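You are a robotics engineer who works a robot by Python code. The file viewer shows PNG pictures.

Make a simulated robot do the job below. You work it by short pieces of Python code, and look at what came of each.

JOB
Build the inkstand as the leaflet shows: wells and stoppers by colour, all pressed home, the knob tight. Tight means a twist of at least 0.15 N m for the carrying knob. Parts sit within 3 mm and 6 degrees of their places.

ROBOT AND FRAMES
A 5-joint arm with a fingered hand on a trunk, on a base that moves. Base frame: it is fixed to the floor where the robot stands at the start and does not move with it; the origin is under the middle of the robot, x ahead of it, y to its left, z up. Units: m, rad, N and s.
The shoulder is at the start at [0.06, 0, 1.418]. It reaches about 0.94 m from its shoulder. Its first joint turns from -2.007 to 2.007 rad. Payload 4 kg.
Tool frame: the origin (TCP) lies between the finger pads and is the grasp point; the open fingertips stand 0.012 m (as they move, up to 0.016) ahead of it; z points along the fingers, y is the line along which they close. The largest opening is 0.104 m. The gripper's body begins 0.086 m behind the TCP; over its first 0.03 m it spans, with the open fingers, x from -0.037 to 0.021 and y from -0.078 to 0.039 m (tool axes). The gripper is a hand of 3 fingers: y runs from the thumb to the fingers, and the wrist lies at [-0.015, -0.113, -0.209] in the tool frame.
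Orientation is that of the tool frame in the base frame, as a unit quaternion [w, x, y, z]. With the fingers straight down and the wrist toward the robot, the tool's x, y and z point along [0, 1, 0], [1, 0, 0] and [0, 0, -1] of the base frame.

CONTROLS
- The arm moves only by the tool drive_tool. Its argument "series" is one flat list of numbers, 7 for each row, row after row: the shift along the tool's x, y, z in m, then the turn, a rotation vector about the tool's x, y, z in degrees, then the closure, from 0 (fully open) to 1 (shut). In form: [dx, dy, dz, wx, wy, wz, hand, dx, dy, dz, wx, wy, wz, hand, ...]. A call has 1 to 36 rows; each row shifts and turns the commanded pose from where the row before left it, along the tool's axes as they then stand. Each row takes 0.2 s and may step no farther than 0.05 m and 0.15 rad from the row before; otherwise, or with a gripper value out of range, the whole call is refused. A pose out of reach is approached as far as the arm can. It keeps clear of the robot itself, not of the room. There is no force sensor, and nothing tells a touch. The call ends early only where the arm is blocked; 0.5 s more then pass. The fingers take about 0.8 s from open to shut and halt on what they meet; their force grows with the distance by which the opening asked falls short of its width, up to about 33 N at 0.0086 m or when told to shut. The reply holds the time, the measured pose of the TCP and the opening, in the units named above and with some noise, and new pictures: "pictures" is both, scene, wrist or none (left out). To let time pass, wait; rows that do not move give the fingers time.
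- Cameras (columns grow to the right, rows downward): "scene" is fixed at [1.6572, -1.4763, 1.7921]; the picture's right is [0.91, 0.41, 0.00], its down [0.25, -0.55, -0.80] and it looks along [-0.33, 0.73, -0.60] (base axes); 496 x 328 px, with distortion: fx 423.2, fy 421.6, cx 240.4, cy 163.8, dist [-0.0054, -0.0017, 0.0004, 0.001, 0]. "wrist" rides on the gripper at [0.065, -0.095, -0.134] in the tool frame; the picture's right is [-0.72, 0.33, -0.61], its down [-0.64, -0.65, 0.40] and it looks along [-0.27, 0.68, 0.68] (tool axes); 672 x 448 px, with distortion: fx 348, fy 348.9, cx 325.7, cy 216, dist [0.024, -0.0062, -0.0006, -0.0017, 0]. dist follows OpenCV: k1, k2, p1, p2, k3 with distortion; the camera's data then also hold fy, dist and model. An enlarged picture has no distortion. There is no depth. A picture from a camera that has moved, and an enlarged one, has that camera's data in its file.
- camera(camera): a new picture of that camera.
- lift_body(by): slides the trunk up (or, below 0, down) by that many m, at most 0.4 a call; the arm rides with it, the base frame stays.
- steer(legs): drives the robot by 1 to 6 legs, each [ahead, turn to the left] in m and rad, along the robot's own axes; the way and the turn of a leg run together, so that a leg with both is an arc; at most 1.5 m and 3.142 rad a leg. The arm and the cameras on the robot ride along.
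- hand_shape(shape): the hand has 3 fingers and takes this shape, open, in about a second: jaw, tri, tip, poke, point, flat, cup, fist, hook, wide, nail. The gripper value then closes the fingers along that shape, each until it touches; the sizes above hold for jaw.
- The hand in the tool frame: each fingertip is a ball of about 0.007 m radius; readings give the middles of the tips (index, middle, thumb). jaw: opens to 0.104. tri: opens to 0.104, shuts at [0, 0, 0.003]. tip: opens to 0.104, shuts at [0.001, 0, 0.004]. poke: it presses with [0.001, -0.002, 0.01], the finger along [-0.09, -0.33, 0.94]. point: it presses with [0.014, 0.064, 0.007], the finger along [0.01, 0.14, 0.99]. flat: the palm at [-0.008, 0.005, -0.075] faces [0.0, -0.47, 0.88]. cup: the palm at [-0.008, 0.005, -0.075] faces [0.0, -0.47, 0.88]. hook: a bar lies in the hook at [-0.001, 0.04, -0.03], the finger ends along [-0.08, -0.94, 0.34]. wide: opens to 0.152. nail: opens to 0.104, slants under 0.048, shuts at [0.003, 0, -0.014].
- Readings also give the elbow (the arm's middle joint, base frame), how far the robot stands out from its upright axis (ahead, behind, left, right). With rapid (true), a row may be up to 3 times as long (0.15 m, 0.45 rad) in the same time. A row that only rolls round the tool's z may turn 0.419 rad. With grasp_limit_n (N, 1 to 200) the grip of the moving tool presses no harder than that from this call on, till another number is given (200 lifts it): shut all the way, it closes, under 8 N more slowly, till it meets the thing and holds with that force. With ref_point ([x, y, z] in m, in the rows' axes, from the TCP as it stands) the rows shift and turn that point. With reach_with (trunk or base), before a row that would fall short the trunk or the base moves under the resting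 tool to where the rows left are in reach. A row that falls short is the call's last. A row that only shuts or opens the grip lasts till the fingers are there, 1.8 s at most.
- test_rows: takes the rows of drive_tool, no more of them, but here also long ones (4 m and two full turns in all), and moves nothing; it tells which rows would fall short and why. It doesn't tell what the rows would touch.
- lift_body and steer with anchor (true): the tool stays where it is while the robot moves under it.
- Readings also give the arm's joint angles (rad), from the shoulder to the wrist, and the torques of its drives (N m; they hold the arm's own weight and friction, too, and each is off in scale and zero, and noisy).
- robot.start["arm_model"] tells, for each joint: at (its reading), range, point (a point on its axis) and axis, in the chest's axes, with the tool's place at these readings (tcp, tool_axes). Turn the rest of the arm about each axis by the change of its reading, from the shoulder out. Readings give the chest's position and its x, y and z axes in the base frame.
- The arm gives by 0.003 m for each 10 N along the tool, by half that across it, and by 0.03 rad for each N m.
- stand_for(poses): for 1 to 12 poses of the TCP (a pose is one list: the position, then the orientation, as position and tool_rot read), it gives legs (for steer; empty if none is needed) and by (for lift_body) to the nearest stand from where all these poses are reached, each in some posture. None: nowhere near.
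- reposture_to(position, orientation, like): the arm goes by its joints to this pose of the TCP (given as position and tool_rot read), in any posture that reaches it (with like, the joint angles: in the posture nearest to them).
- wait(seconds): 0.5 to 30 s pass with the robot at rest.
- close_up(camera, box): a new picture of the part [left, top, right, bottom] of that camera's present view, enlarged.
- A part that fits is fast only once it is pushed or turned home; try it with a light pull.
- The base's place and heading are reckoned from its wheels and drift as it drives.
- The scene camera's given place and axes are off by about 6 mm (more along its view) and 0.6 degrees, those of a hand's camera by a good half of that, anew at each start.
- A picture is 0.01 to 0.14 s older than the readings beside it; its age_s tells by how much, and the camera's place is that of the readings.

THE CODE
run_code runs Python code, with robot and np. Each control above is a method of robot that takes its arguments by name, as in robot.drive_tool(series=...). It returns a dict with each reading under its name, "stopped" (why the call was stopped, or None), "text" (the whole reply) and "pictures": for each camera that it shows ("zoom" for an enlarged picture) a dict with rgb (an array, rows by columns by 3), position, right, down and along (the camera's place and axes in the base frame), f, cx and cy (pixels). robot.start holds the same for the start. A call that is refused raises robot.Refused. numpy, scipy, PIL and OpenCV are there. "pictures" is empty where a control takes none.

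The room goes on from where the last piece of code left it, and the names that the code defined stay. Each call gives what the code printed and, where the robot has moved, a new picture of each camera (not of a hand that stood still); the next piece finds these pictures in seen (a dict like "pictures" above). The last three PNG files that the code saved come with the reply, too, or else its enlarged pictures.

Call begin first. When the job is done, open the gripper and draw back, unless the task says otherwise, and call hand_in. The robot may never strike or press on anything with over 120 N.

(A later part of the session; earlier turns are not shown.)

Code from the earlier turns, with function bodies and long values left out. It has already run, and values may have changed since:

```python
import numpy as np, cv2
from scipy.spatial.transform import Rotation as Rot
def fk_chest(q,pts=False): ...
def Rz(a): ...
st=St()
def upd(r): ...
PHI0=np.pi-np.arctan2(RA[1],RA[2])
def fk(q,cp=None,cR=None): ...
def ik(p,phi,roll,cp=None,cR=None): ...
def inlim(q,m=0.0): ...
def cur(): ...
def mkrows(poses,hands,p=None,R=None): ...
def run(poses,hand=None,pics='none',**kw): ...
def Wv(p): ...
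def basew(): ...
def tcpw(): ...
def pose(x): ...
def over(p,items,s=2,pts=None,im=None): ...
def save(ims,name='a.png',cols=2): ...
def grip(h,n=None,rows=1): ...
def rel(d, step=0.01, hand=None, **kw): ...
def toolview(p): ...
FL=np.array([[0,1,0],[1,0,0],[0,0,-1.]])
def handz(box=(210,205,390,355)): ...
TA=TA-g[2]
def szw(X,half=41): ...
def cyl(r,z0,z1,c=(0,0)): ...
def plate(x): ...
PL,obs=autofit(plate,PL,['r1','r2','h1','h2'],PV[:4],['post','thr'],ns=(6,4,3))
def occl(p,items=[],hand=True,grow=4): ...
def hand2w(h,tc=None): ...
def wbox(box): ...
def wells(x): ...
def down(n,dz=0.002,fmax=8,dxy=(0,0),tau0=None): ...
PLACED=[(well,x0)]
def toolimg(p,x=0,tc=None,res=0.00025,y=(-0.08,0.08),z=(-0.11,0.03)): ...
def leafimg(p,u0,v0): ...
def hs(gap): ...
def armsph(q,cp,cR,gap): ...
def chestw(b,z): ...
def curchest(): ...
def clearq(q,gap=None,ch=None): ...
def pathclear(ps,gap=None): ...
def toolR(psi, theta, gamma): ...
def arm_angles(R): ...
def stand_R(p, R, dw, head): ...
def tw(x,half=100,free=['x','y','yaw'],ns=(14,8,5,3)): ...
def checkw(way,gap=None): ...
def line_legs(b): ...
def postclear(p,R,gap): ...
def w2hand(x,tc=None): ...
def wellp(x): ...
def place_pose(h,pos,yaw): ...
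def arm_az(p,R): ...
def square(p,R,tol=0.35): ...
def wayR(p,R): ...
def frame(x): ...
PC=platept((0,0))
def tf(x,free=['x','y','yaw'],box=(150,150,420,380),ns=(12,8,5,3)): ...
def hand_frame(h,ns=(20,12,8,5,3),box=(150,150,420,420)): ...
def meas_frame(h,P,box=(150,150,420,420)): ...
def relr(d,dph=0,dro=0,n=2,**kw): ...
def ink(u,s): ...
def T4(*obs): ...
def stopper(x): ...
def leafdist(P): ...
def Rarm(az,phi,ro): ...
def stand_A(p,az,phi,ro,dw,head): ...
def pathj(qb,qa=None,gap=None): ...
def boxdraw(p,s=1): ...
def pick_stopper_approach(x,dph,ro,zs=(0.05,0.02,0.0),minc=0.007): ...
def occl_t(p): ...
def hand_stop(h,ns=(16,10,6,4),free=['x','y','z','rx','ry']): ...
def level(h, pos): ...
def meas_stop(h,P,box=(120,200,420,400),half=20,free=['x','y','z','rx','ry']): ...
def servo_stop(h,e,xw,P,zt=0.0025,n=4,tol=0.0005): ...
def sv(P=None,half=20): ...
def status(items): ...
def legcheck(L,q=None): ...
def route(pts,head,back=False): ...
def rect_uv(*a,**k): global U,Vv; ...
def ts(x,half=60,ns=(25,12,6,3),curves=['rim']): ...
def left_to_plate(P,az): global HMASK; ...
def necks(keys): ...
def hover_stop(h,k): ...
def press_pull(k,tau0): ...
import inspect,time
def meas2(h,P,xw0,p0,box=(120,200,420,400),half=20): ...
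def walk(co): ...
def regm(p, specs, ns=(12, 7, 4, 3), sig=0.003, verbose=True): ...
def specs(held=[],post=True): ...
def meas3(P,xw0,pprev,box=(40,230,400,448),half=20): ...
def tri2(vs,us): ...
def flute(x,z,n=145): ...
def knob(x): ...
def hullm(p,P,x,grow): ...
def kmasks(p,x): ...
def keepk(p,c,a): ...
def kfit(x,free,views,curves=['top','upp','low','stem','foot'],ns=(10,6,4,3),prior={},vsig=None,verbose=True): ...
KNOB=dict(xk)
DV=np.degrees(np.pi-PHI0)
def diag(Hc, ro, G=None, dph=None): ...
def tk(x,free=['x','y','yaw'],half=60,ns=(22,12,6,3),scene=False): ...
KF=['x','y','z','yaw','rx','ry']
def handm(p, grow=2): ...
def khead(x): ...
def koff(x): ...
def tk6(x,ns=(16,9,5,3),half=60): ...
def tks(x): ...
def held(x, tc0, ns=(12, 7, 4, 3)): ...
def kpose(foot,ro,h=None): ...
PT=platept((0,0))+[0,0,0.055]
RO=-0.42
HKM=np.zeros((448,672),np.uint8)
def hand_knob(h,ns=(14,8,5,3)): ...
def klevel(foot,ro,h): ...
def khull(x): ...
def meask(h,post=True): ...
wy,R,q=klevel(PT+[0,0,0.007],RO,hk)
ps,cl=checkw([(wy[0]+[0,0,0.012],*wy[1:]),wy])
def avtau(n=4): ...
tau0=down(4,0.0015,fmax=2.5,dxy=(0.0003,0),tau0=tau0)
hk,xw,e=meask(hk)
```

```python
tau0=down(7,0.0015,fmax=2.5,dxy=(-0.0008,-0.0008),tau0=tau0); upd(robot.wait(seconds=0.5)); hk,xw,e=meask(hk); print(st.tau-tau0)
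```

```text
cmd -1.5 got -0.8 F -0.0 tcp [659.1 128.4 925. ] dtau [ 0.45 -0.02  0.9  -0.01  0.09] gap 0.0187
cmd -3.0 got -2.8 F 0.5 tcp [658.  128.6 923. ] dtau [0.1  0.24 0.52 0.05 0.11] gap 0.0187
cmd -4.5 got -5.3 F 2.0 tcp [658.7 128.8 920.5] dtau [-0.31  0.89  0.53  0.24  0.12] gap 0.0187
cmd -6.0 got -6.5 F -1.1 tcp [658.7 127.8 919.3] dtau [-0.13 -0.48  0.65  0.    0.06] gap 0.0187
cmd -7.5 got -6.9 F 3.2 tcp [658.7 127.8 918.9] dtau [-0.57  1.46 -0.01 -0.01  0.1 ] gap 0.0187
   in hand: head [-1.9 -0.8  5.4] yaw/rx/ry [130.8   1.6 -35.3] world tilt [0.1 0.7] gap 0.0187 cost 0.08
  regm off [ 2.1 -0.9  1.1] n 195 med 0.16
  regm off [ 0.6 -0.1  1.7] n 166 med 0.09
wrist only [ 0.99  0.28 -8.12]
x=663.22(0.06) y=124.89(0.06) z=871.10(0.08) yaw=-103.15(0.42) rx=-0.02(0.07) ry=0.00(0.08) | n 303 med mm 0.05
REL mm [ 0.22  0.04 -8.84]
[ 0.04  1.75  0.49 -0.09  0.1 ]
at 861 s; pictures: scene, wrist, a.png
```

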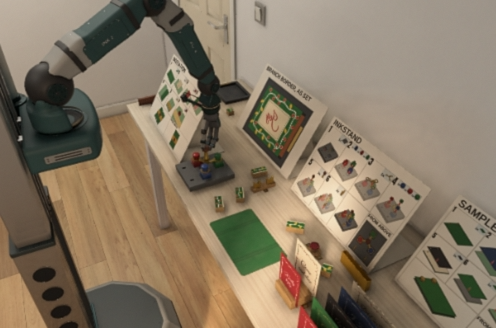

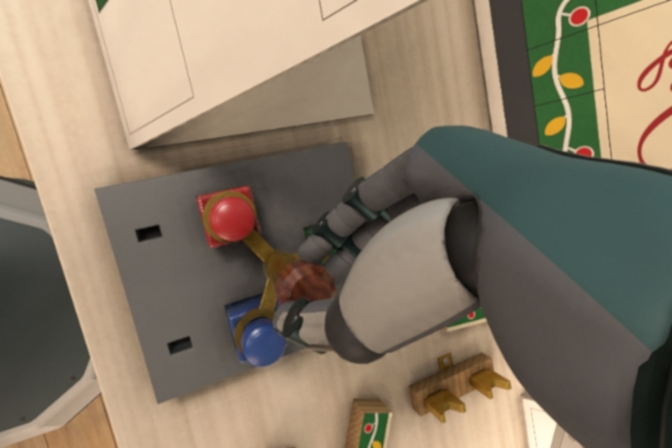

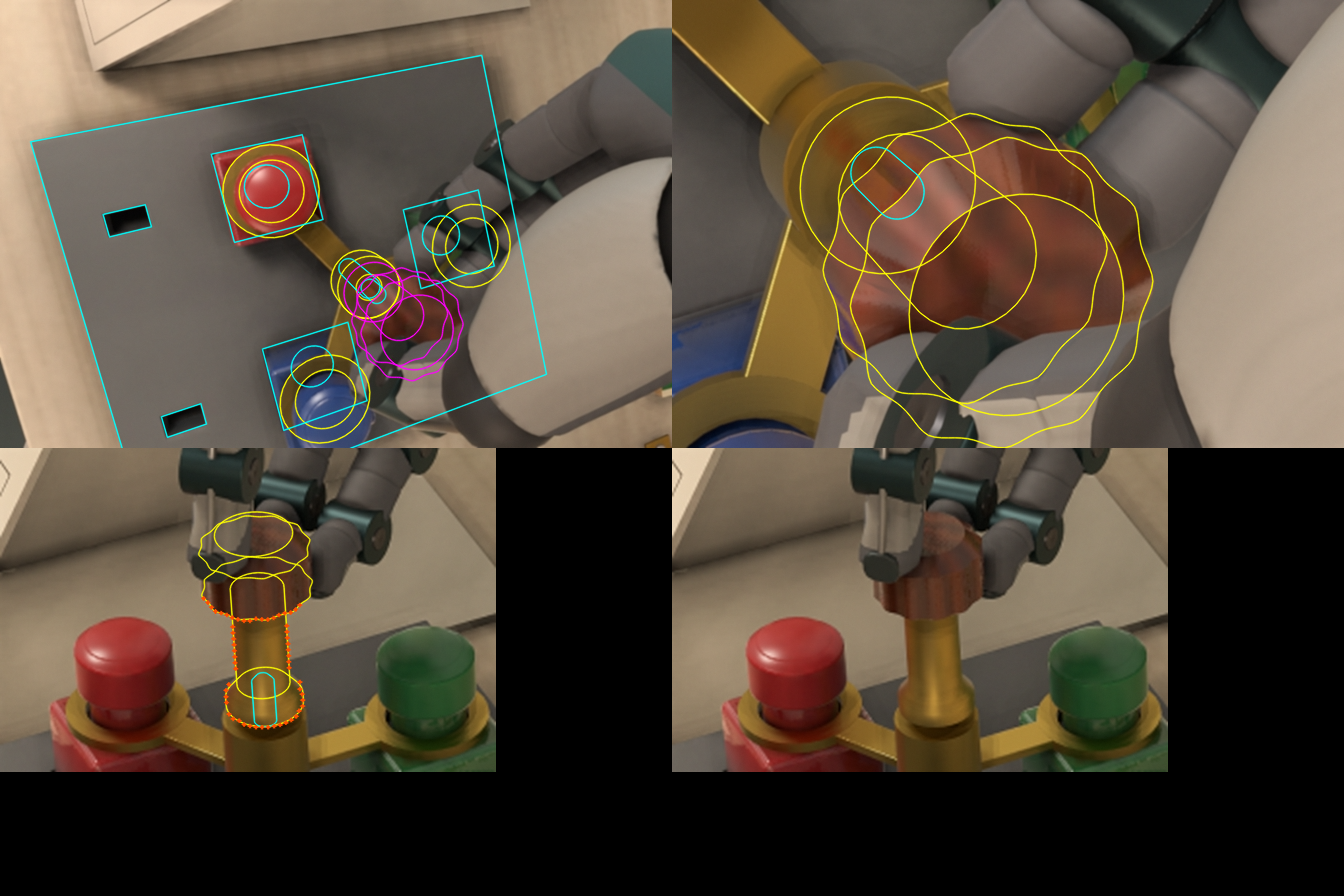

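```python
def turn(dro,dz=0,dph=None,G=None,dxy=(0,0),step=0.09):
    G=FL@khead(hk) if G is None else G
    p,ph,ro=cur(); P=[fk(ik(p,ph,ro))]; g=P[0][0]+P[0][1]@G; ph1=ph if dph is None else PHI0+np.radians(dph); n=max(1,int(np.ceil(abs(dro)/step))); d=Rz(TA)@np.array([dxy[0],dxy[1],dz])
    for i in range(1,n+1):
        s=i/n; pp=P[-1][0]
        for _ in range(4):
            q=ik(pp,ph+(ph1-ph)*s,ro+dro*s); R=fk(q)[1]; pp=g+d*s-R@G
        q=ik(pp,ph+(ph1-ph)*s,ro+dro*s); assert inlim(q); P.append(fk(q))
    r=upd(robot.drive_tool(series=mkrows(P[1:],[st.hand]*n,*P[0]),pictures='none'))
    if r['stopped']: print(r['text'])
    return r
def wrench(dt):
    # outside force on the hand (table axes) at the knob's head and twist about z, from torque changes
    q=st.q; cp,cR=st.cp,st.cR; _,_,Pj=fk_chest(q,True); p,R=fk(q); g=p+R@(FL@khead(hk)); A=[]
    for i in range(5):
        q2=q.copy(); q2[i]+=1e-5; p2,R2=fk(q2); w=Rot.from_matrix(R2@R.T).as_rotvec()/1e-5; v=(p2+R2@(FL@khead(hk))-g)/1e-5; A.append(np.r_[Rz(-TA)@v,Rz(-TA)@w])
    A=np.array(A); sg=np.array([0.35,0.4,0.4,0.1,0.05]); pr=np.array([20,20,20,0.15,0.15,2])
    return np.linalg.lstsq(np.vstack([A/sg[:,None],np.diag(1/pr)]),np.r_[-dt/sg,np.zeros(6)],rcond=None)[0]
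def kscene(xw):
    v0=regm(szw(PC+[0,0,0.04],32),specs([(khull,xw)],False),verbose=False)
    vsn=szw(PT+[0,0,0.01],15); vsn['off']=v0['off']; vsn['ns']=0.8; vsn['sig']=0.15; vsn['m']=occl(vsn,[],True,2)
    xw,obs=kfit(dict(xw,x=PT[0]+0.0002,y=PT[1],rx=0,ry=0),['z'],[vsn],['low','foot','upp','top'],ns=(8,5,3),verbose=False); print('   scene: foot z %.2f'%(xw['z']*1000),'n',sum(len(o[2]) for o in obs),'off',(v0['off']*1000).round(1)); return xw,vsn
ims=[]; print(avtau()-tau0); xw,vs_=kscene(xw); ims.append(vs_['rgb'])
for i in range(3):
    turn(0.25,-0.0003,DV); upd(robot.wait(seconds=0.5)); t_=avtau(3); print('roll %.2f'%st.q[4],'tau',t_.round(2),'q',st.q); hk,im=hand_knob(hk); xw,vs_=kscene(xw); ims.append(vs_['rgb'])
save(ims)
```

```text
[ 0.1025  1.645   0.5525 -0.085   0.08  ]
   scene: foot z 871.13 n 46 off [ 0.7 -0.1  1.7]
roll -0.17 tau [  0.31 -18.51  -3.9    0.26  -0.  ] q [-0.23   0.993  1.71   0.433 -0.173]
   in hand: head [-1.5 -1.4  5. ] yaw/rx/ry [132.4   2.7 -36.8] world tilt [-0.7  2.4] gap 0.0187 cost 0.10
   scene: foot z 870.92 n 39 off [ 0.7 -0.1  1.7]
roll 0.08 tau [  1.21 -17.79  -3.8    0.27  -0.06] q [-0.208  0.991  1.716  0.435  0.077]
   in hand: head [-1.6 -1.1  5.5] yaw/rx/ry [134.    2.5 -37.3] world tilt [0.1 2.4] gap 0.0187 cost 0.09
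   scene: foot z 871.07 n 50 off [ 0.8 -0.1  1.8]
roll 0.33 tau [  0.07 -18.17  -4.21   0.14   0.01] q [-0.188  0.984  1.735  0.426  0.325]
   in hand: head [-1.6 -1.5  5.1] yaw/rx/ry [134.1   2.5 -37.1] world tilt [0.3 2.2] gap 0.0186 cost 0.10
   scene: foot z 871.06 n 60 off [ 0.7 -0.1  1.7]
at 868 s; pictures: scene, wrist, a.png
```

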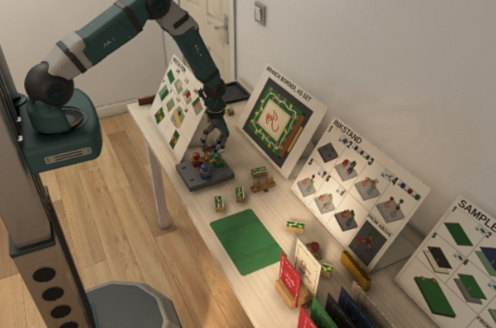

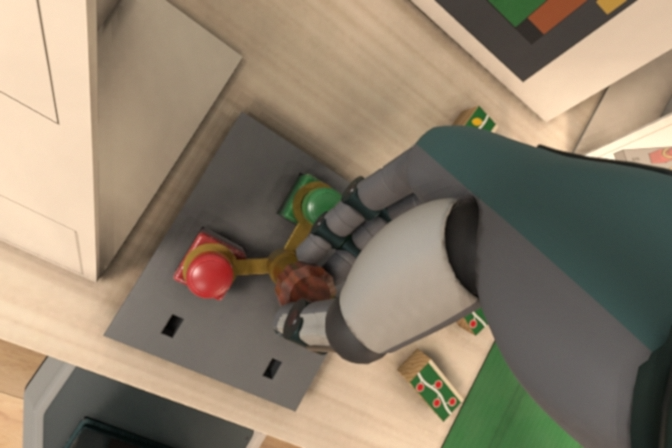

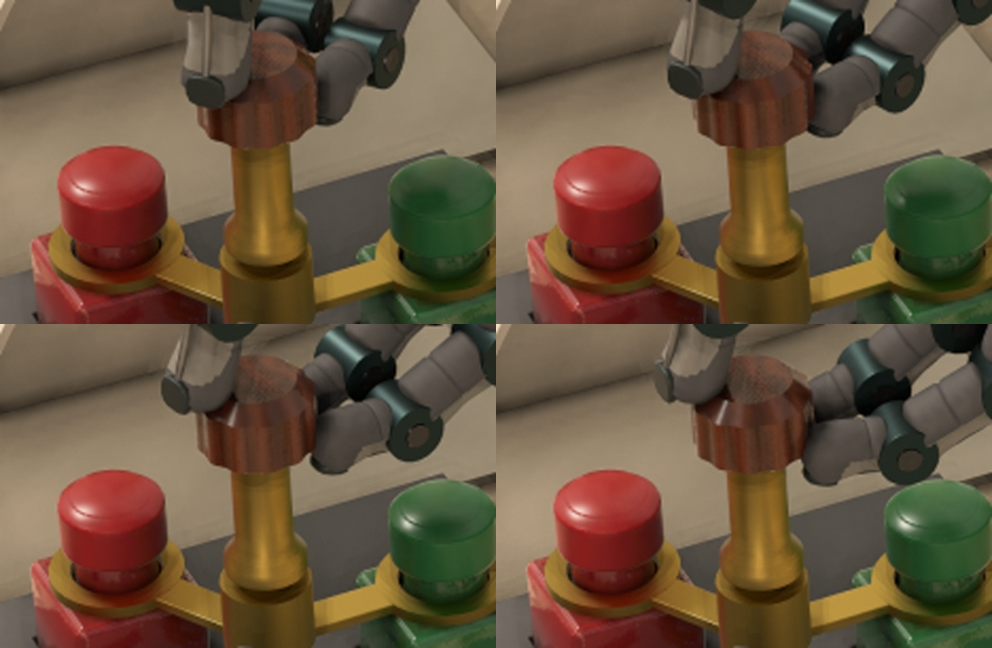

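```python
ims=[]
for i in range(7):
    if st.q[4]+0.36>2.93: break
    turn(0.36,0,DV); upd(robot.wait(seconds=0.5)); t_=avtau(3); print('roll %.2f'%st.q[4],'tau',t_.round(2),'tcp z %.1f'%(st.p[2]*1000)); y0_=hk['yaw']; hk,im=hand_knob(hk); xw,vs_=kscene(xw); ims.append(vs_['rgb'])
    if abs(hk['yaw']-y0_)>0.12 or st.r['stopped'] or abs(t_[4])>0.3: break
save(ims,cols=4)
```

```text
roll 0.68 tau [ -1.23 -17.54  -3.16   0.45   0.01] tcp z 919.2
   in hand: head [-1.3 -1.7  4.6] yaw/rx/ry [133.3   2.1 -36.4] world tilt [0.6 2.1] gap 0.0196 cost 0.10
   scene: foot z 871.00 n 75 off [ 0.6 -0.   1.7]
roll 1.04 tau [ -0.07 -17.43  -4.72  -0.25   0.04] tcp z 919.0
   in hand: head [-1.3 -1.8  5.3] yaw/rx/ry [132.2   2.4 -36.9] world tilt [1.6 1.4] gap 0.0196 cost 0.11
   scene: foot z 870.94 n 86 off [ 0.7 -0.1  1.7]
roll 1.41 tau [  0.77 -16.22  -3.19   0.28   0.01] tcp z 918.4
   in hand: head [-1.6 -1.9  5.4] yaw/rx/ry [133.5   2.  -36.7] world tilt [1.7 0.8] gap 0.0185 cost 0.11
   scene: foot z 870.85 n 72 off [ 0.7 -0.1  1.7]
roll 1.76 tau [ -0.18 -15.98  -2.86   0.29  -0.01] tcp z 918.7
   in hand: head [-2.1 -1.6  5.7] yaw/rx/ry [133.3  -0.2 -37.1] world tilt [-0.1  0. ] gap 0.0185 cost 0.05
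   scene: foot z 870.73 n 19 off [ 0.7 -0.   1.7]
roll 2.13 tau [  0.32 -15.77  -2.58   0.43   0.02] tcp z 919.7
   in hand: head [-2.1 -1.6  5.9] yaw/rx/ry [133.6  -0.  -36.9] world tilt [-0.1  0. ] gap 0.0184 cost 0.05
   scene: foot z 870.54 n 13 off [ 0.6 -0.   1.6]
roll 2.48 tau [  0.45 -15.31  -2.16   0.52   0.02] tcp z 919.1
   in hand: head [-2.2 -1.6  6.2] yaw/rx/ry [133.   -0.2 -37. ] world tilt [-0.   0.1] gap 0.0183 cost 0.05
   scene: foot z 870.61 n 30 off [ 0.6 -0.   1.6]
roll 2.85 tau [  0.3  -15.27  -2.35   0.54   0.04] tcp z 918.8
   in hand: head [-2.2 -1.9  6.5] yaw/rx/ry [134.2  -0.2 -37.2] world tilt [-0.1  0.1] gap 0.0178 cost 0.06
   scene: foot z 870.69 n 80 off [ 0.6 -0.   1.6]
at 884 s; pictures: scene, wrist, a.png
```

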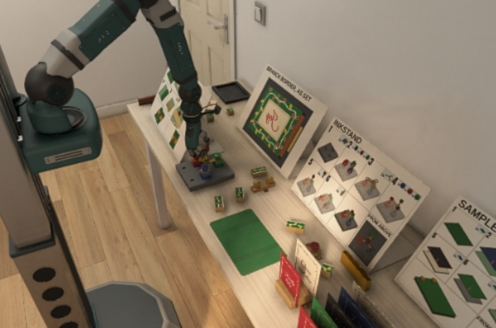

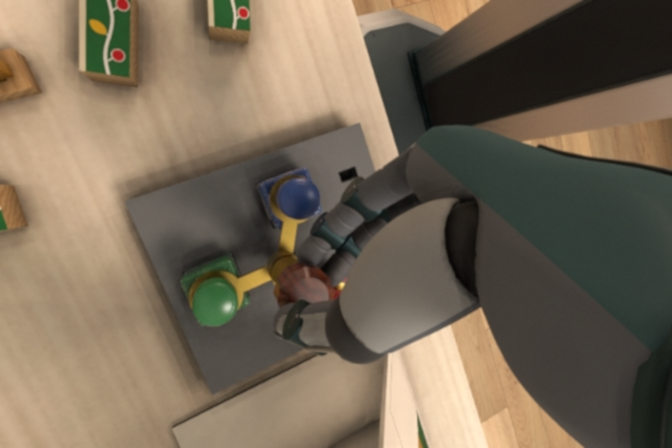

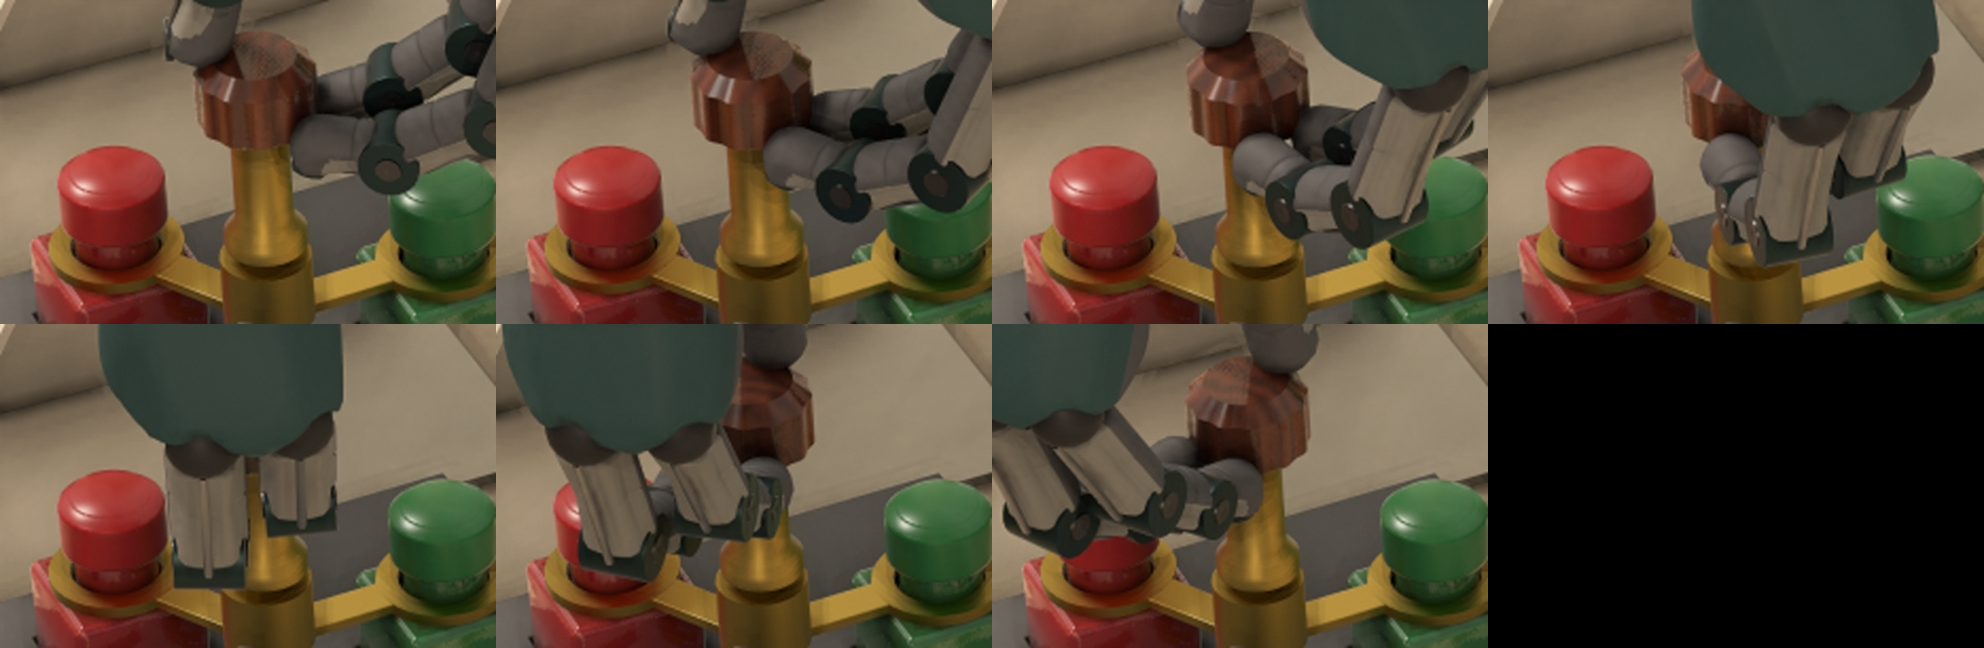

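```python
GK=np.array([-0.0020,-0.0008,0.0052])
def knob_axis_h(g,yaw):
    # knob model in the hand frame, upright along the roll axis, head centre at tool point g
    h=dict(hk,rx=0,ry=-np.radians(DV),yaw=yaw,x=0,y=0,z=0); t=FL@g-khead(h); h.update(x=t[0],y=t[1],z=t[2]); return h
def find_knob(g0,span=0.002):
    p=handz((246,238,372,322)); tv=toolview(p); tv['m']=occl_t(Wv(p))|(HKM if st.gap<0.03 else 0); best=None
    for d in [(0,0),(1,0),(-1,0),(0,1),(0,-1),(1,1),(-1,-1),(1,-1),(-1,1)]:
        h=knob_axis_h(g0+span*(d[0]*np.array([1,0,0])+d[1]*np.array([0,0.8,-0.6])),0); h,_=kfit(dict(h,d=0,rh=KNOB['rh']-0.0004),['x','y'],[tv],['top','upp','low'],ns=(20,10),verbose=False); h.update(d=KNOB['d'],rh=KNOB['rh'])
        for y in (0,10,20):
            x_,o_=kfit(dict(h,yaw=np.radians(y)),['x','y','yaw'],[tv],['top','upp','low'],ns=(7,4),verbose=False); n=sum(len(o[2]) for o in o_); c=kfit.cost+(0.2 if n<110 else 0)
            if best is None or c<best[0]: best=(c,x_)
        if best[0]<0.13: break
    h,obs=kfit(best[1],['x','y','z','yaw'],[tv],['top','upp','low'],ns=(5,3),prior=dict(z=0.002),verbose=False)
    print('   found: head',(FL@khead(h)*1000).round(1),'yaw %.1f cost %.2f n %d'%(np.degrees(h['yaw']),kfit.cost,sum(len(o[2]) for o in obs))); find_knob.cost=kfit.cost
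    return h,over(tv,[(knob,h)],1,np.vstack([o[2] for o in obs]))
rel([0,0,0.003]); grip(0.62); upd(robot.wait(seconds=0.5)); FREE=[(st.q[4],avtau(3))]; print(FREE)
hk,im1=find_knob(GK)
G_=FL@khead(hk)
for i in range(3):
    turn((-0.40-st.q[4])/(3-i),0,DV,G_,step=0.11); upd(robot.wait(seconds=0.5)); FREE.append((st.q[4],avtau(3))); print(FREE[-1])
hk,im2=find_knob(G_); xw,vs_=kscene(xw); save([im1,im2,vs_['rgb']])
```

```text
[(np.float64(2.847), array([ -0.1867, -17.6267,  -3.9767,  -0.0833,   0.    ]))]
   found: head [-2.  -0.6  7.9] yaw 14.1 cost 0.03 n 268
(np.float64(1.77), array([ -0.0533, -18.7433,  -4.34  ,  -0.14  ,   0.0367]))
(np.float64(0.679), array([  0.0633, -20.02  ,  -5.2067,  -0.1633,   0.0433]))
(np.float64(-0.4), array([ -0.1767, -20.35  ,  -5.8333,  -0.01  ,   0.03  ]))
   found: head [-2.  -0.2  7.7] yaw 8.0 cost 0.04 n 266
   scene: foot z 870.63 n 52 off [ 0.6 -0.   1.6]
at 897 s; pictures: scene, wrist, a.png
```

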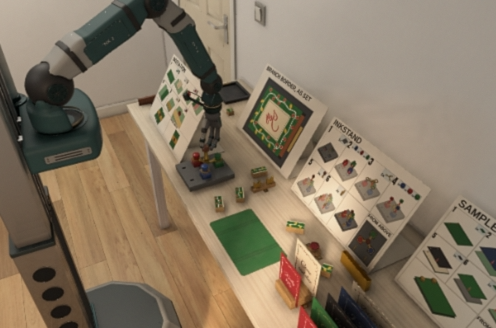

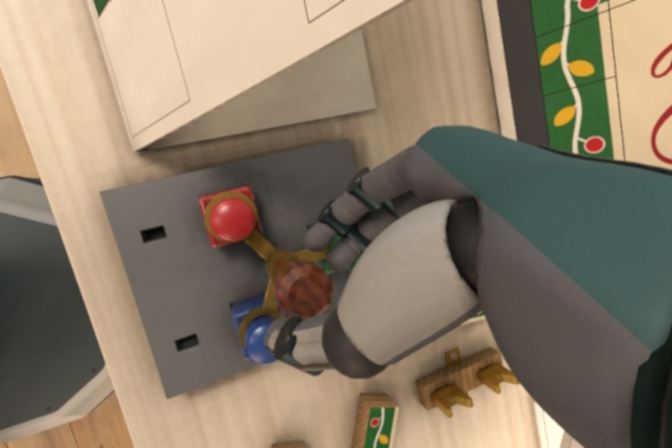

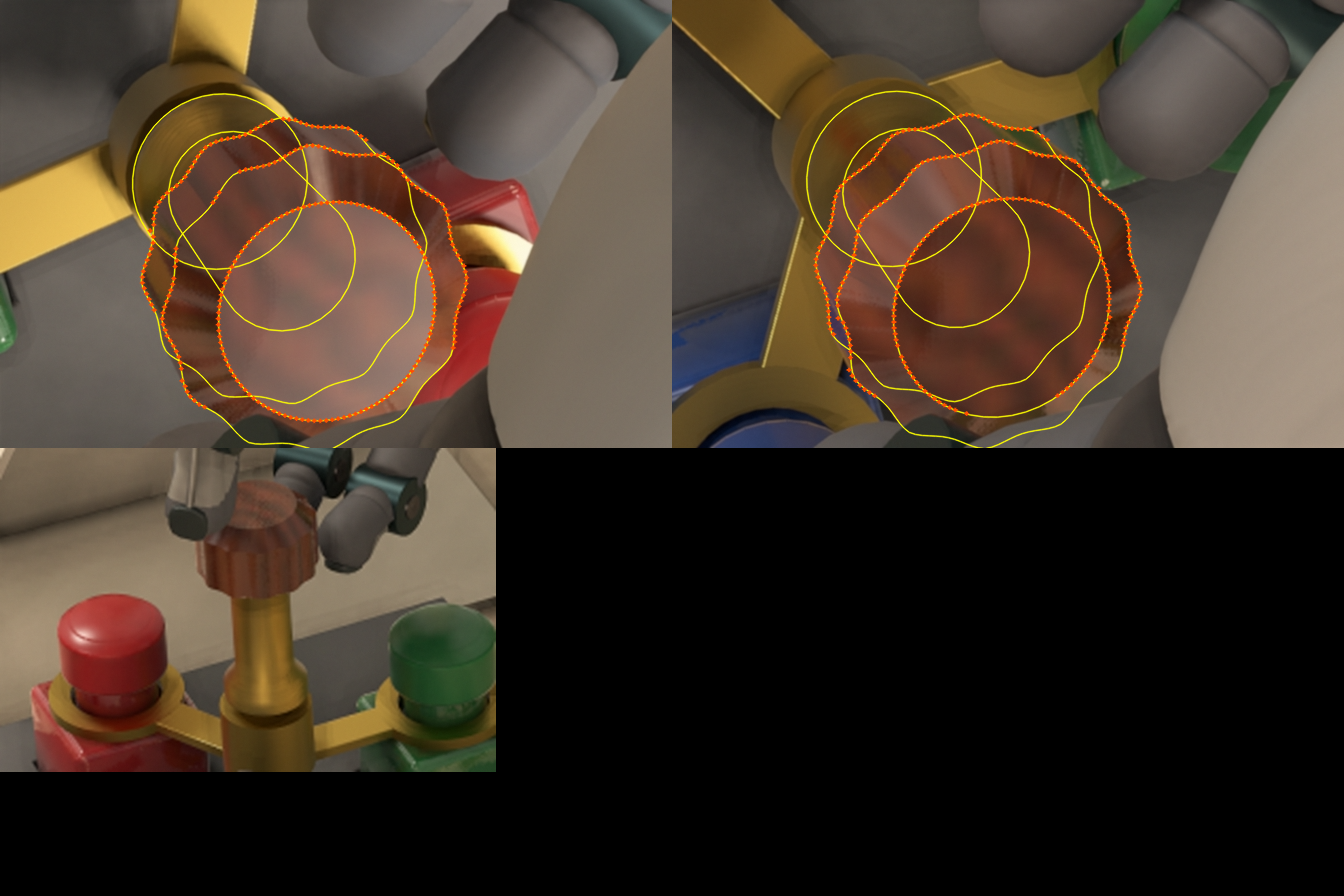

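```python
FR=sorted(FREE,key=lambda a:a[0]); FRr=np.array([a for a,_ in FR]); FRt=np.array([b for _,b in FR])
def dtau(t): return t-np.array([np.interp(st.q[4],FRr,FRt[:,i]) if i in(1,2,3) else FRt[:,i].mean() for i in range(5)])
def inhand_yaw(h):
    p=handz((246,238,372,322)); tv=toolview(p); tv['m']=occl_t(Wv(p))|HKM; best=None
    h=knob_axis_h(FL@khead(h),h['yaw'])
    for y in (0,10,-10):
        x_,o_=kfit(dict(h,yaw=h['yaw']+np.radians(y)),['x','y','yaw'],[tv],['top','upp','low'],ns=(12,7,4),verbose=False)
        if best is None or kfit.cost<best[0]: best=(kfit.cost,x_,o_)
        if kfit.cost<0.08: break
    inhand_yaw.cost=best[0]; return best[1],over(tv,[(knob,best[1])],1,np.vstack([o[2] for o in best[2]]))
def regrip(N=10):
    global hk
    for it in range(3):
        w=tcpw()[1]@(FL@khead(hk)-GK)
        if np.hypot(*w[:2])<0.0014 and abs(w[2])<0.0014: break
        rel(w*(1 if it==0 else 0.7)); upd(robot.wait(seconds=0.5)); hk,_=find_knob(GK); assert find_knob.cost<0.15
    grip(0.72,N); grip(1.0,N); upd(robot.wait(seconds=0.5)); hk,im=find_knob(FL@khead(hk)); print('   gap',st.gap,'wrench',wrench(dtau(avtau(3))).round(2)); return im
def stroke(dr=0.36,end=2.9):
    global hk
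    dz=0
    while st.q[4]+dr<=end+0.02:
        turn(dr,dz,DV); upd(robot.wait(seconds=0.5)); d=dtau(avtau(2)); w=wrench(d); y0=hk['yaw']; hk,im=inhand_yaw(hk); sl=(np.degrees(hk['yaw']-y0)+7.5)%30-7.5
        print('roll %.2f slip %.1f cost %.2f'%(st.q[4],sl,inhand_yaw.cost),'F',w[:3].round(1),'Mz %.2f tau5 %.2f'%(w[5],d[4]),'head',(FL@khead(hk)*1000).round(1),st.gap)
        dz=float(np.clip((w[2]-2)*0.0002,-0.001,0.001))
        if abs(sl)>6 or st.r['stopped'] or abs(d[4])>0.3: return False,im
    return True,im
def rollback(to=-0.40):
    global hk,xw
    grip(0.62); upd(robot.wait(seconds=0.5)); hk,im=find_knob(FL@khead(hk)); G=FL@khead(hk) if find_knob.cost<0.15 else GK
    turn(to-st.q[4],0,DV,G,step=0.11); upd(robot.wait(seconds=0.5)); hk,im=find_knob(G); assert find_knob.cost<0.15; xw,v=kscene(xw); return v['rgb']
im1=regrip(); ok,im2=stroke(); print(ok)
ims=[im1,im2]
if ok: ims.append(rollback())
save(ims)
```

```text
found: head [-2.5 -0.4  5.2] yaw 8.0 cost 0.04 n 284
   found: head [-2.5 -0.4  5.6] yaw 7.9 cost 0.04 n 185
   gap 0.0216 wrench [-1.43 -0.15  1.84 -0.02 -0.01  0.  ]
roll -0.04 slip 2.3 cost 0.05 F [-2.  -0.5  1.4] Mz 0.01 tau5 -0.07 head [-2.2 -0.8  5.6] 0.0208
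roll 0.32 slip -1.1 cost 0.06 F [-3.2  0.6  1.8] Mz 0.01 tau5 -0.12 head [-1.7 -0.9  5.6] 0.0235
roll 0.68 slip 2.0 cost 0.04 F [-0.7  3.3  3. ] Mz 0.02 tau5 -0.11 head [-2.2 -0.5  5.6] 0.0241
roll 1.04 slip 1.8 cost 0.05 F [0.6 3.  3.8] Mz 0.05 tau5 -0.06 head [-1.8 -0.8  5.6] 0.0227
roll 1.40 slip -0.0 cost 0.09 F [0.1 0.9 2.3] Mz 0.01 tau5 -0.03 head [-1.5 -1.4  5.6] 0.0218
roll 1.76 slip 0.8 cost 0.09 F [1.7 1.2 3.5] Mz -0.01 tau5 -0.08 head [-1.6 -1.3  5.6] 0.0217
roll 2.12 slip 0.9 cost 0.09 F [ 2.8 -1.3  3.2] Mz -0.03 tau5 -0.07 head [-1.6 -0.8  5.6] 0.0212
roll 2.48 slip 1.9 cost 0.14 F [ 1.3 -0.3  2.9] Mz 0.05 tau5 0.01 head [-1.6 -1.6  5.6] 0.0211
roll 2.84 slip 0.8 cost 0.16 F [ 1.8 -0.1  2.2] Mz 0.02 tau5 -0.05 head [-1.3 -1.7  5.6] 0.0214
True
   found: head [-1.9 -0.1  6.6] yaw 16.8 cost 0.03 n 266
   found: head [-2.6  0.9  6.6] yaw 11.5 cost 0.04 n 248
   scene: foot z 870.15 n 50 off [ 0.6 -0.   1.6]
at 927 s; pictures: scene, wrist, a.png
```

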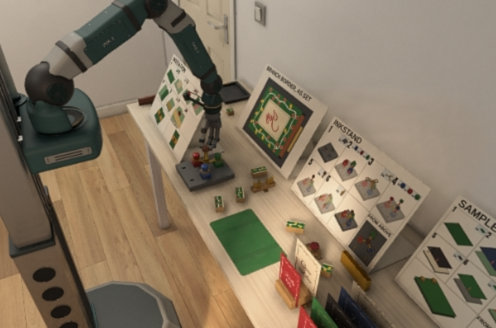

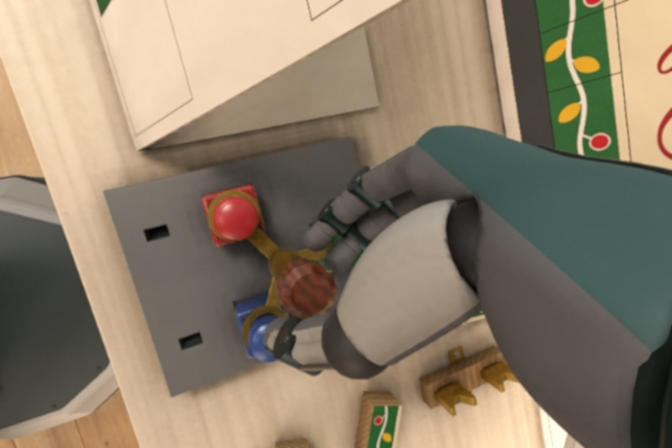

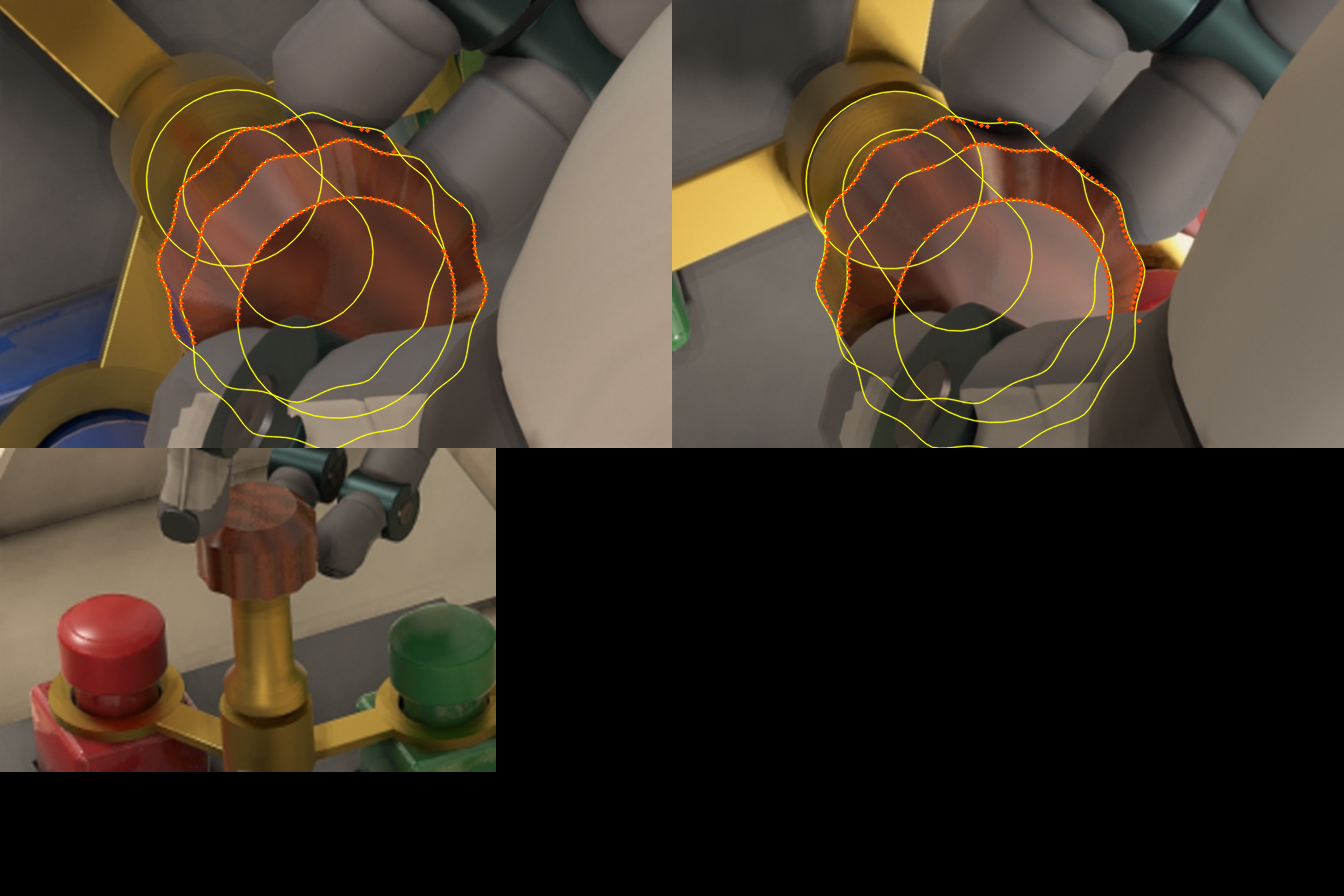

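```python
t_=time.time(); ims=[]
for k_ in range(2):
    im1=regrip(); ok,im2=stroke(); print(ok); ims.append(im2)
    if not ok: break
    ims.append(rollback())
save(ims); print(time.time()-t_)
```

```text
found: head [-1.4 -0.8  5.8] yaw 11.5 cost 0.04 n 277
   found: head [-1.5 -1.   6.3] yaw 11.3 cost 0.05 n 196
   gap 0.0239 wrench [-1.65  0.98  0.97 -0.03 -0.01  0.02]
roll -0.04 slip 3.7 cost 0.06 F [-1.9  2.2  0.8] Mz -0.02 tau5 -0.11 head [-1.4 -1.1  6.3] 0.0237
roll 0.32 slip 1.4 cost 0.06 F [-1.   2.3  3. ] Mz -0.01 tau5 -0.09 head [-1.6 -1.2  6.3] 0.0235
roll 0.68 slip -0.4 cost 0.06 F [0.3 2.8 3.5] Mz 0.05 tau5 -0.04 head [-1.4 -1.2  6.3] 0.0235
roll 1.04 slip -0.2 cost 0.07 F [-1.   1.2  3.8] Mz -0.01 tau5 -0.07 head [-1.1 -2.   6.3] 0.0235
roll 1.41 slip -0.5 cost 0.09 F [2.1 3.2 3.4] Mz 0.08 tau5 -0.07 head [-0.5 -2.3  6.3] 0.0208
roll 1.76 slip 0.3 cost 0.11 F [2.4 0.8 4.8] Mz -0.01 tau5 -0.09 head [-0.6 -2.8  6.3] 0.0204
roll 2.12 slip 2.2 cost 0.13 F [5.  2.3 3.3] Mz 0.05 tau5 -0.18 head [-0.6 -2.3  6.3] 0.0205
roll 2.48 slip -0.4 cost 0.15 F [3.8 0.4 1.6] Mz -0.04 tau5 -0.19 head [-0.3 -3.3  6.3] 0.0178
roll 2.85 slip -2.5 cost 0.15 F [7.4 0.4 2.1] Mz 0.12 tau5 -0.21 head [ 0.8 -4.   6.3] 0.0171
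True
   found: head [ 0.7 -0.6  8.2] yaw 14.9 cost 0.04 n 307
   found: head [0.5 0.5 8.1] yaw 9.5 cost 0.03 n 273
   scene: foot z 869.64 n 59 off [ 0.6 -0.   1.6]
   found: head [-1.9 -0.9  4.8] yaw 9.0 cost 0.03 n 285
   found: head [-1.9 -1.2  5.3] yaw 8.9 cost 0.04 n 186
   gap 0.0193 wrench [-1.65  1.31  0.88 -0.03 -0.01  0.  ]
roll -0.04 slip 3.1 cost 0.05 F [-0.6  0.4  1. ] Mz -0.00 tau5 -0.03 head [-2.2 -1.4  5.3] 0.0196
roll 0.32 slip -0.5 cost 0.05 F [1.  1.5 0.3] Mz -0.07 tau5 -0.06 head [-2.1 -1.1  5.3] 0.0198
roll 0.68 slip 0.1 cost 0.05 F [0.2 3.5 3.7] Mz 0.01 tau5 -0.10 head [-2.  -1.1  5.3] 0.0204
roll 1.04 slip 1.6 cost 0.05 F [ 1.3 -1.1  5. ] Mz -0.04 tau5 0.02 head [-2.2 -1.5  5.3] 0.0204
roll 1.40 slip -1.0 cost 0.08 F [ 0.3 -1.6  4.3] Mz -0.00 tau5 0.06 head [-1.9 -2.2  5.3] 0.0198
roll 1.76 slip -0.5 cost 0.10 F [ 2.  -1.2  2. ] Mz -0.02 tau5 -0.00 head [-1.6 -2.1  5.3] 0.022
roll 2.12 slip 3.5 cost 0.08 F [ 4.3 -1.4  4.2] Mz 0.02 tau5 -0.05 head [-2.1 -2.   5.3] 0.0218
roll 2.48 slip -2.2 cost 0.14 F [ 3.3 -1.2  2.8] Mz 0.01 tau5 -0.08 head [-1.4 -2.3  5.3] 0.0194
roll 2.84 slip 2.6 cost 0.14 F [ 1.9 -1.2  1.8] Mz -0.04 tau5 -0.11 head [-1.7 -2.5  5.3] 0.0197
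True
   found: head [-2.2 -0.7  6.4] yaw -14.3 cost 0.03 n 288
   found: head [-2.8 -0.   6.8] yaw 9.6 cost 0.03 n 251
   scene: foot z 869.14 n 51 off [ 0.6 -0.   1.6]
150.2657516002655
at 989 s; pictures: scene, wrist, a.png
```

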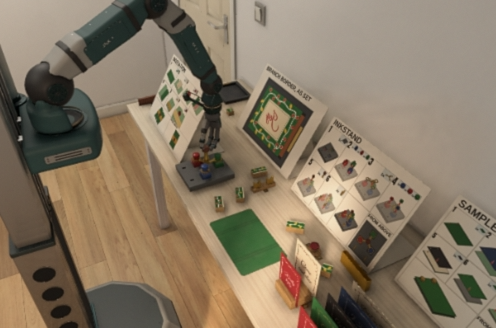

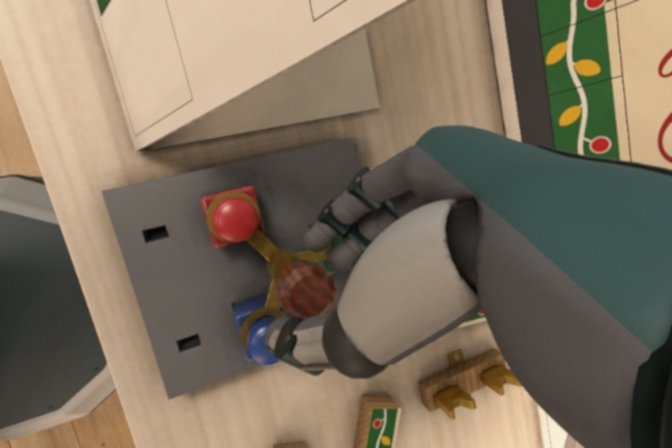

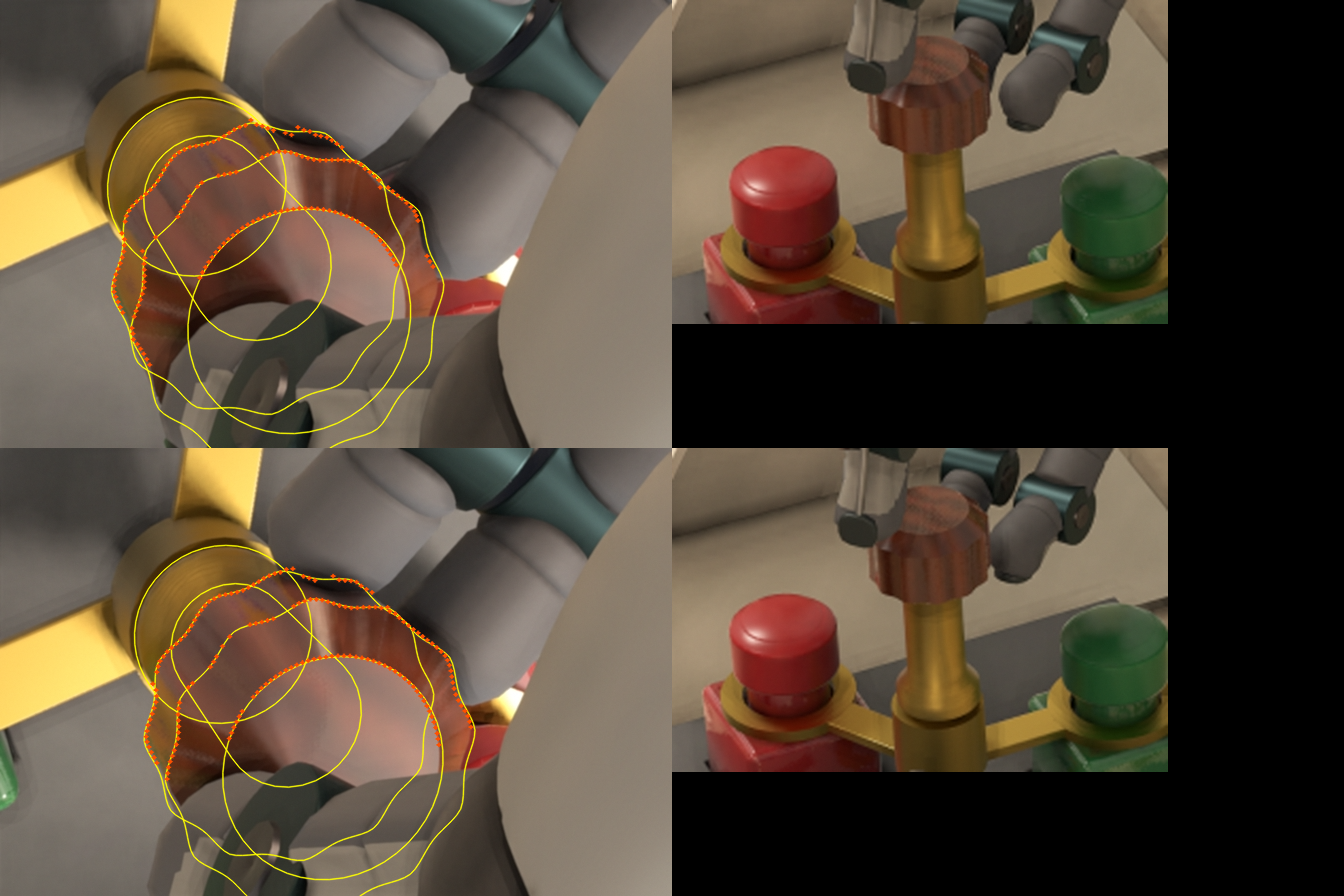

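```python
def stroke(dr=0.36,end=2.9,lim=0.3):
    global hk
    dz=0; dxy=(0,0); G=FL@khead(hk)
    while st.q[4]+dr<=end+0.02:
        turn(dr,dz,DV,G,dxy); upd(robot.wait(seconds=0.5)); d=dtau(avtau(2)); w=wrench(d); y0=hk['yaw']; hk,im=inhand_yaw(hk); sl=(np.degrees(hk['yaw']-y0)+7.5)%30-7.5
        print('roll %.2f slip %.1f cost %.2f'%(st.q[4],sl,inhand_yaw.cost),'F',w[:3].round(1),'Mz %.2f tau5 %.2f'%(w[5],d[4]),'head',(FL@khead(hk)*1000).round(1),st.gap)
        dz=float(np.clip((w[2]-1.5)*0.0002,-0.001,0.001)); dxy=np.clip(w[:2]*0.0002,-0.001,0.001)
        if abs(sl)>6 or st.r['stopped'] or abs(d[4])>lim: return False,im
    return True,im
ims=[]
for k_ in range(2):
    im1=regrip(); ok,im2=stroke(); print(ok); ims.append(im2)
    if not ok: break
    ims.append(rollback())
save(ims)
```

```text
found: head [-1.4 -1.1  4.9] yaw 9.6 cost 0.04 n 260
   found: head [-1.4 -0.7  5.5] yaw 9.6 cost 0.03 n 166
   gap 0.0256 wrench [-0.43  1.18  2.69 -0.03 -0.01 -0.01]
roll -0.04 slip 1.7 cost 0.05 F [-0.   0.5  4. ] Mz 0.01 tau5 0.01 head [-1.9 -1.3  5.5] 0.0251
roll 0.32 slip 0.2 cost 0.04 F [-0.2  0.8  3.2] Mz 0.03 tau5 0.00 head [-1.8 -0.9  5.5] 0.025
roll 0.68 slip -0.1 cost 0.05 F [-0.3  1.2  2.6] Mz -0.04 tau5 -0.09 head [-1.7 -0.9  5.5] 0.0253
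roll 1.03 slip 0.7 cost 0.08 F [0.4 2.4 0.7] Mz 0.01 tau5 -0.08 head [-1.3 -0.9  5.5] 0.0255
roll 1.40 slip 4.5 cost 0.09 F [ 1.5 -0.1  3.3] Mz 0.01 tau5 0.01 head [-2.  -1.7  5.5] 0.0241
roll 1.75 slip 1.5 cost 0.11 F [ 1.  -0.2  1.6] Mz -0.01 tau5 -0.02 head [-2.  -1.8  5.5] 0.0238
roll 2.12 slip 1.5 cost 0.10 F [ 3.9 -0.6  1.8] Mz 0.05 tau5 -0.04 head [-2.7 -1.6  5.5] 0.0237
roll 2.48 slip 2.5 cost 0.10 F [ 5.4 -3.   3.1] Mz 0.06 tau5 -0.07 head [-3.1 -1.5  5.5] 0.0237
roll 2.84 slip 1.5 cost 0.15 F [ 1.5 -2.3  0.5] Mz -0.01 tau5 -0.05 head [-3.1 -2.2  5.5] 0.0238
True
   found: head [-3.8 -0.4  6.7] yaw -6.8 cost 0.03 n 220
   found: head [-3.7  0.   6.1] yaw 17.0 cost 0.03 n 261
   scene: foot z 868.58 n 48 off [ 0.6 -0.   1.6]
   found: head [-2.4 -0.4  4.9] yaw 17.0 cost 0.03 n 242
   found: head [-2.8 -0.3  5.6] yaw -13.0 cost 0.03 n 181
   gap 0.0234 wrench [-2.24 -0.32  2.85 -0.06 -0.01  0.03]
roll -0.04 slip 1.8 cost 0.05 F [-1.6 -1.1  3.6] Mz 0.04 tau5 -0.02 head [-2.2 -1.   5.6] 0.0227
roll 0.32 slip 0.9 cost 0.06 F [-0.6 -0.   2.8] Mz 0.03 tau5 0.01 head [-2.7 -0.8  5.6] 0.0239
roll 0.68 slip 1.1 cost 0.06 F [1.  3.  2.6] Mz 0.03 tau5 -0.03 head [-3.  -0.2  5.6] 0.0249
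roll 1.04 slip 2.9 cost 0.09 F [0.9 1.9 3.2] Mz 0.06 tau5 0.00 head [-3.  -1.4  5.6] 0.0245
roll 1.41 slip 2.7 cost 0.11 F [4.1 1.  2.2] Mz 0.02 tau5 -0.02 head [-3.5 -1.   5.6] 0.0245
roll 1.76 slip 5.4 cost 0.16 F [ 4.9 -0.   2.3] Mz 0.05 tau5 -0.02 head [-3.4 -1.9  5.6] 0.0227
roll 2.12 slip 3.8 cost 0.16 F [ 5.6 -0.9  1.4] Mz 0.07 tau5 -0.05 head [-3.9 -2.1  5.6] 0.0219
roll 2.48 slip 4.4 cost 0.15 F [ 3.  -3.5  2.2] Mz 0.02 tau5 -0.01 head [-4.5 -2.7  5.6] 0.0209
roll 2.84 slip 0.8 cost 0.15 F [-0.5 -4.3  3.6] Mz -0.05 tau5 0.02 head [-4.8 -3.1  5.6] 0.0209
True
   found: head [-6.7  0.3  7.8] yaw 10.1 cost 0.03 n 198
   found: head [-7.8  1.8  7.8] yaw 3.3 cost 0.03 n 218
   scene: foot z 868.13 n 52 off [0.6 0.  1.6]
at 1049 s; pictures: scene, wrist, a.png
```

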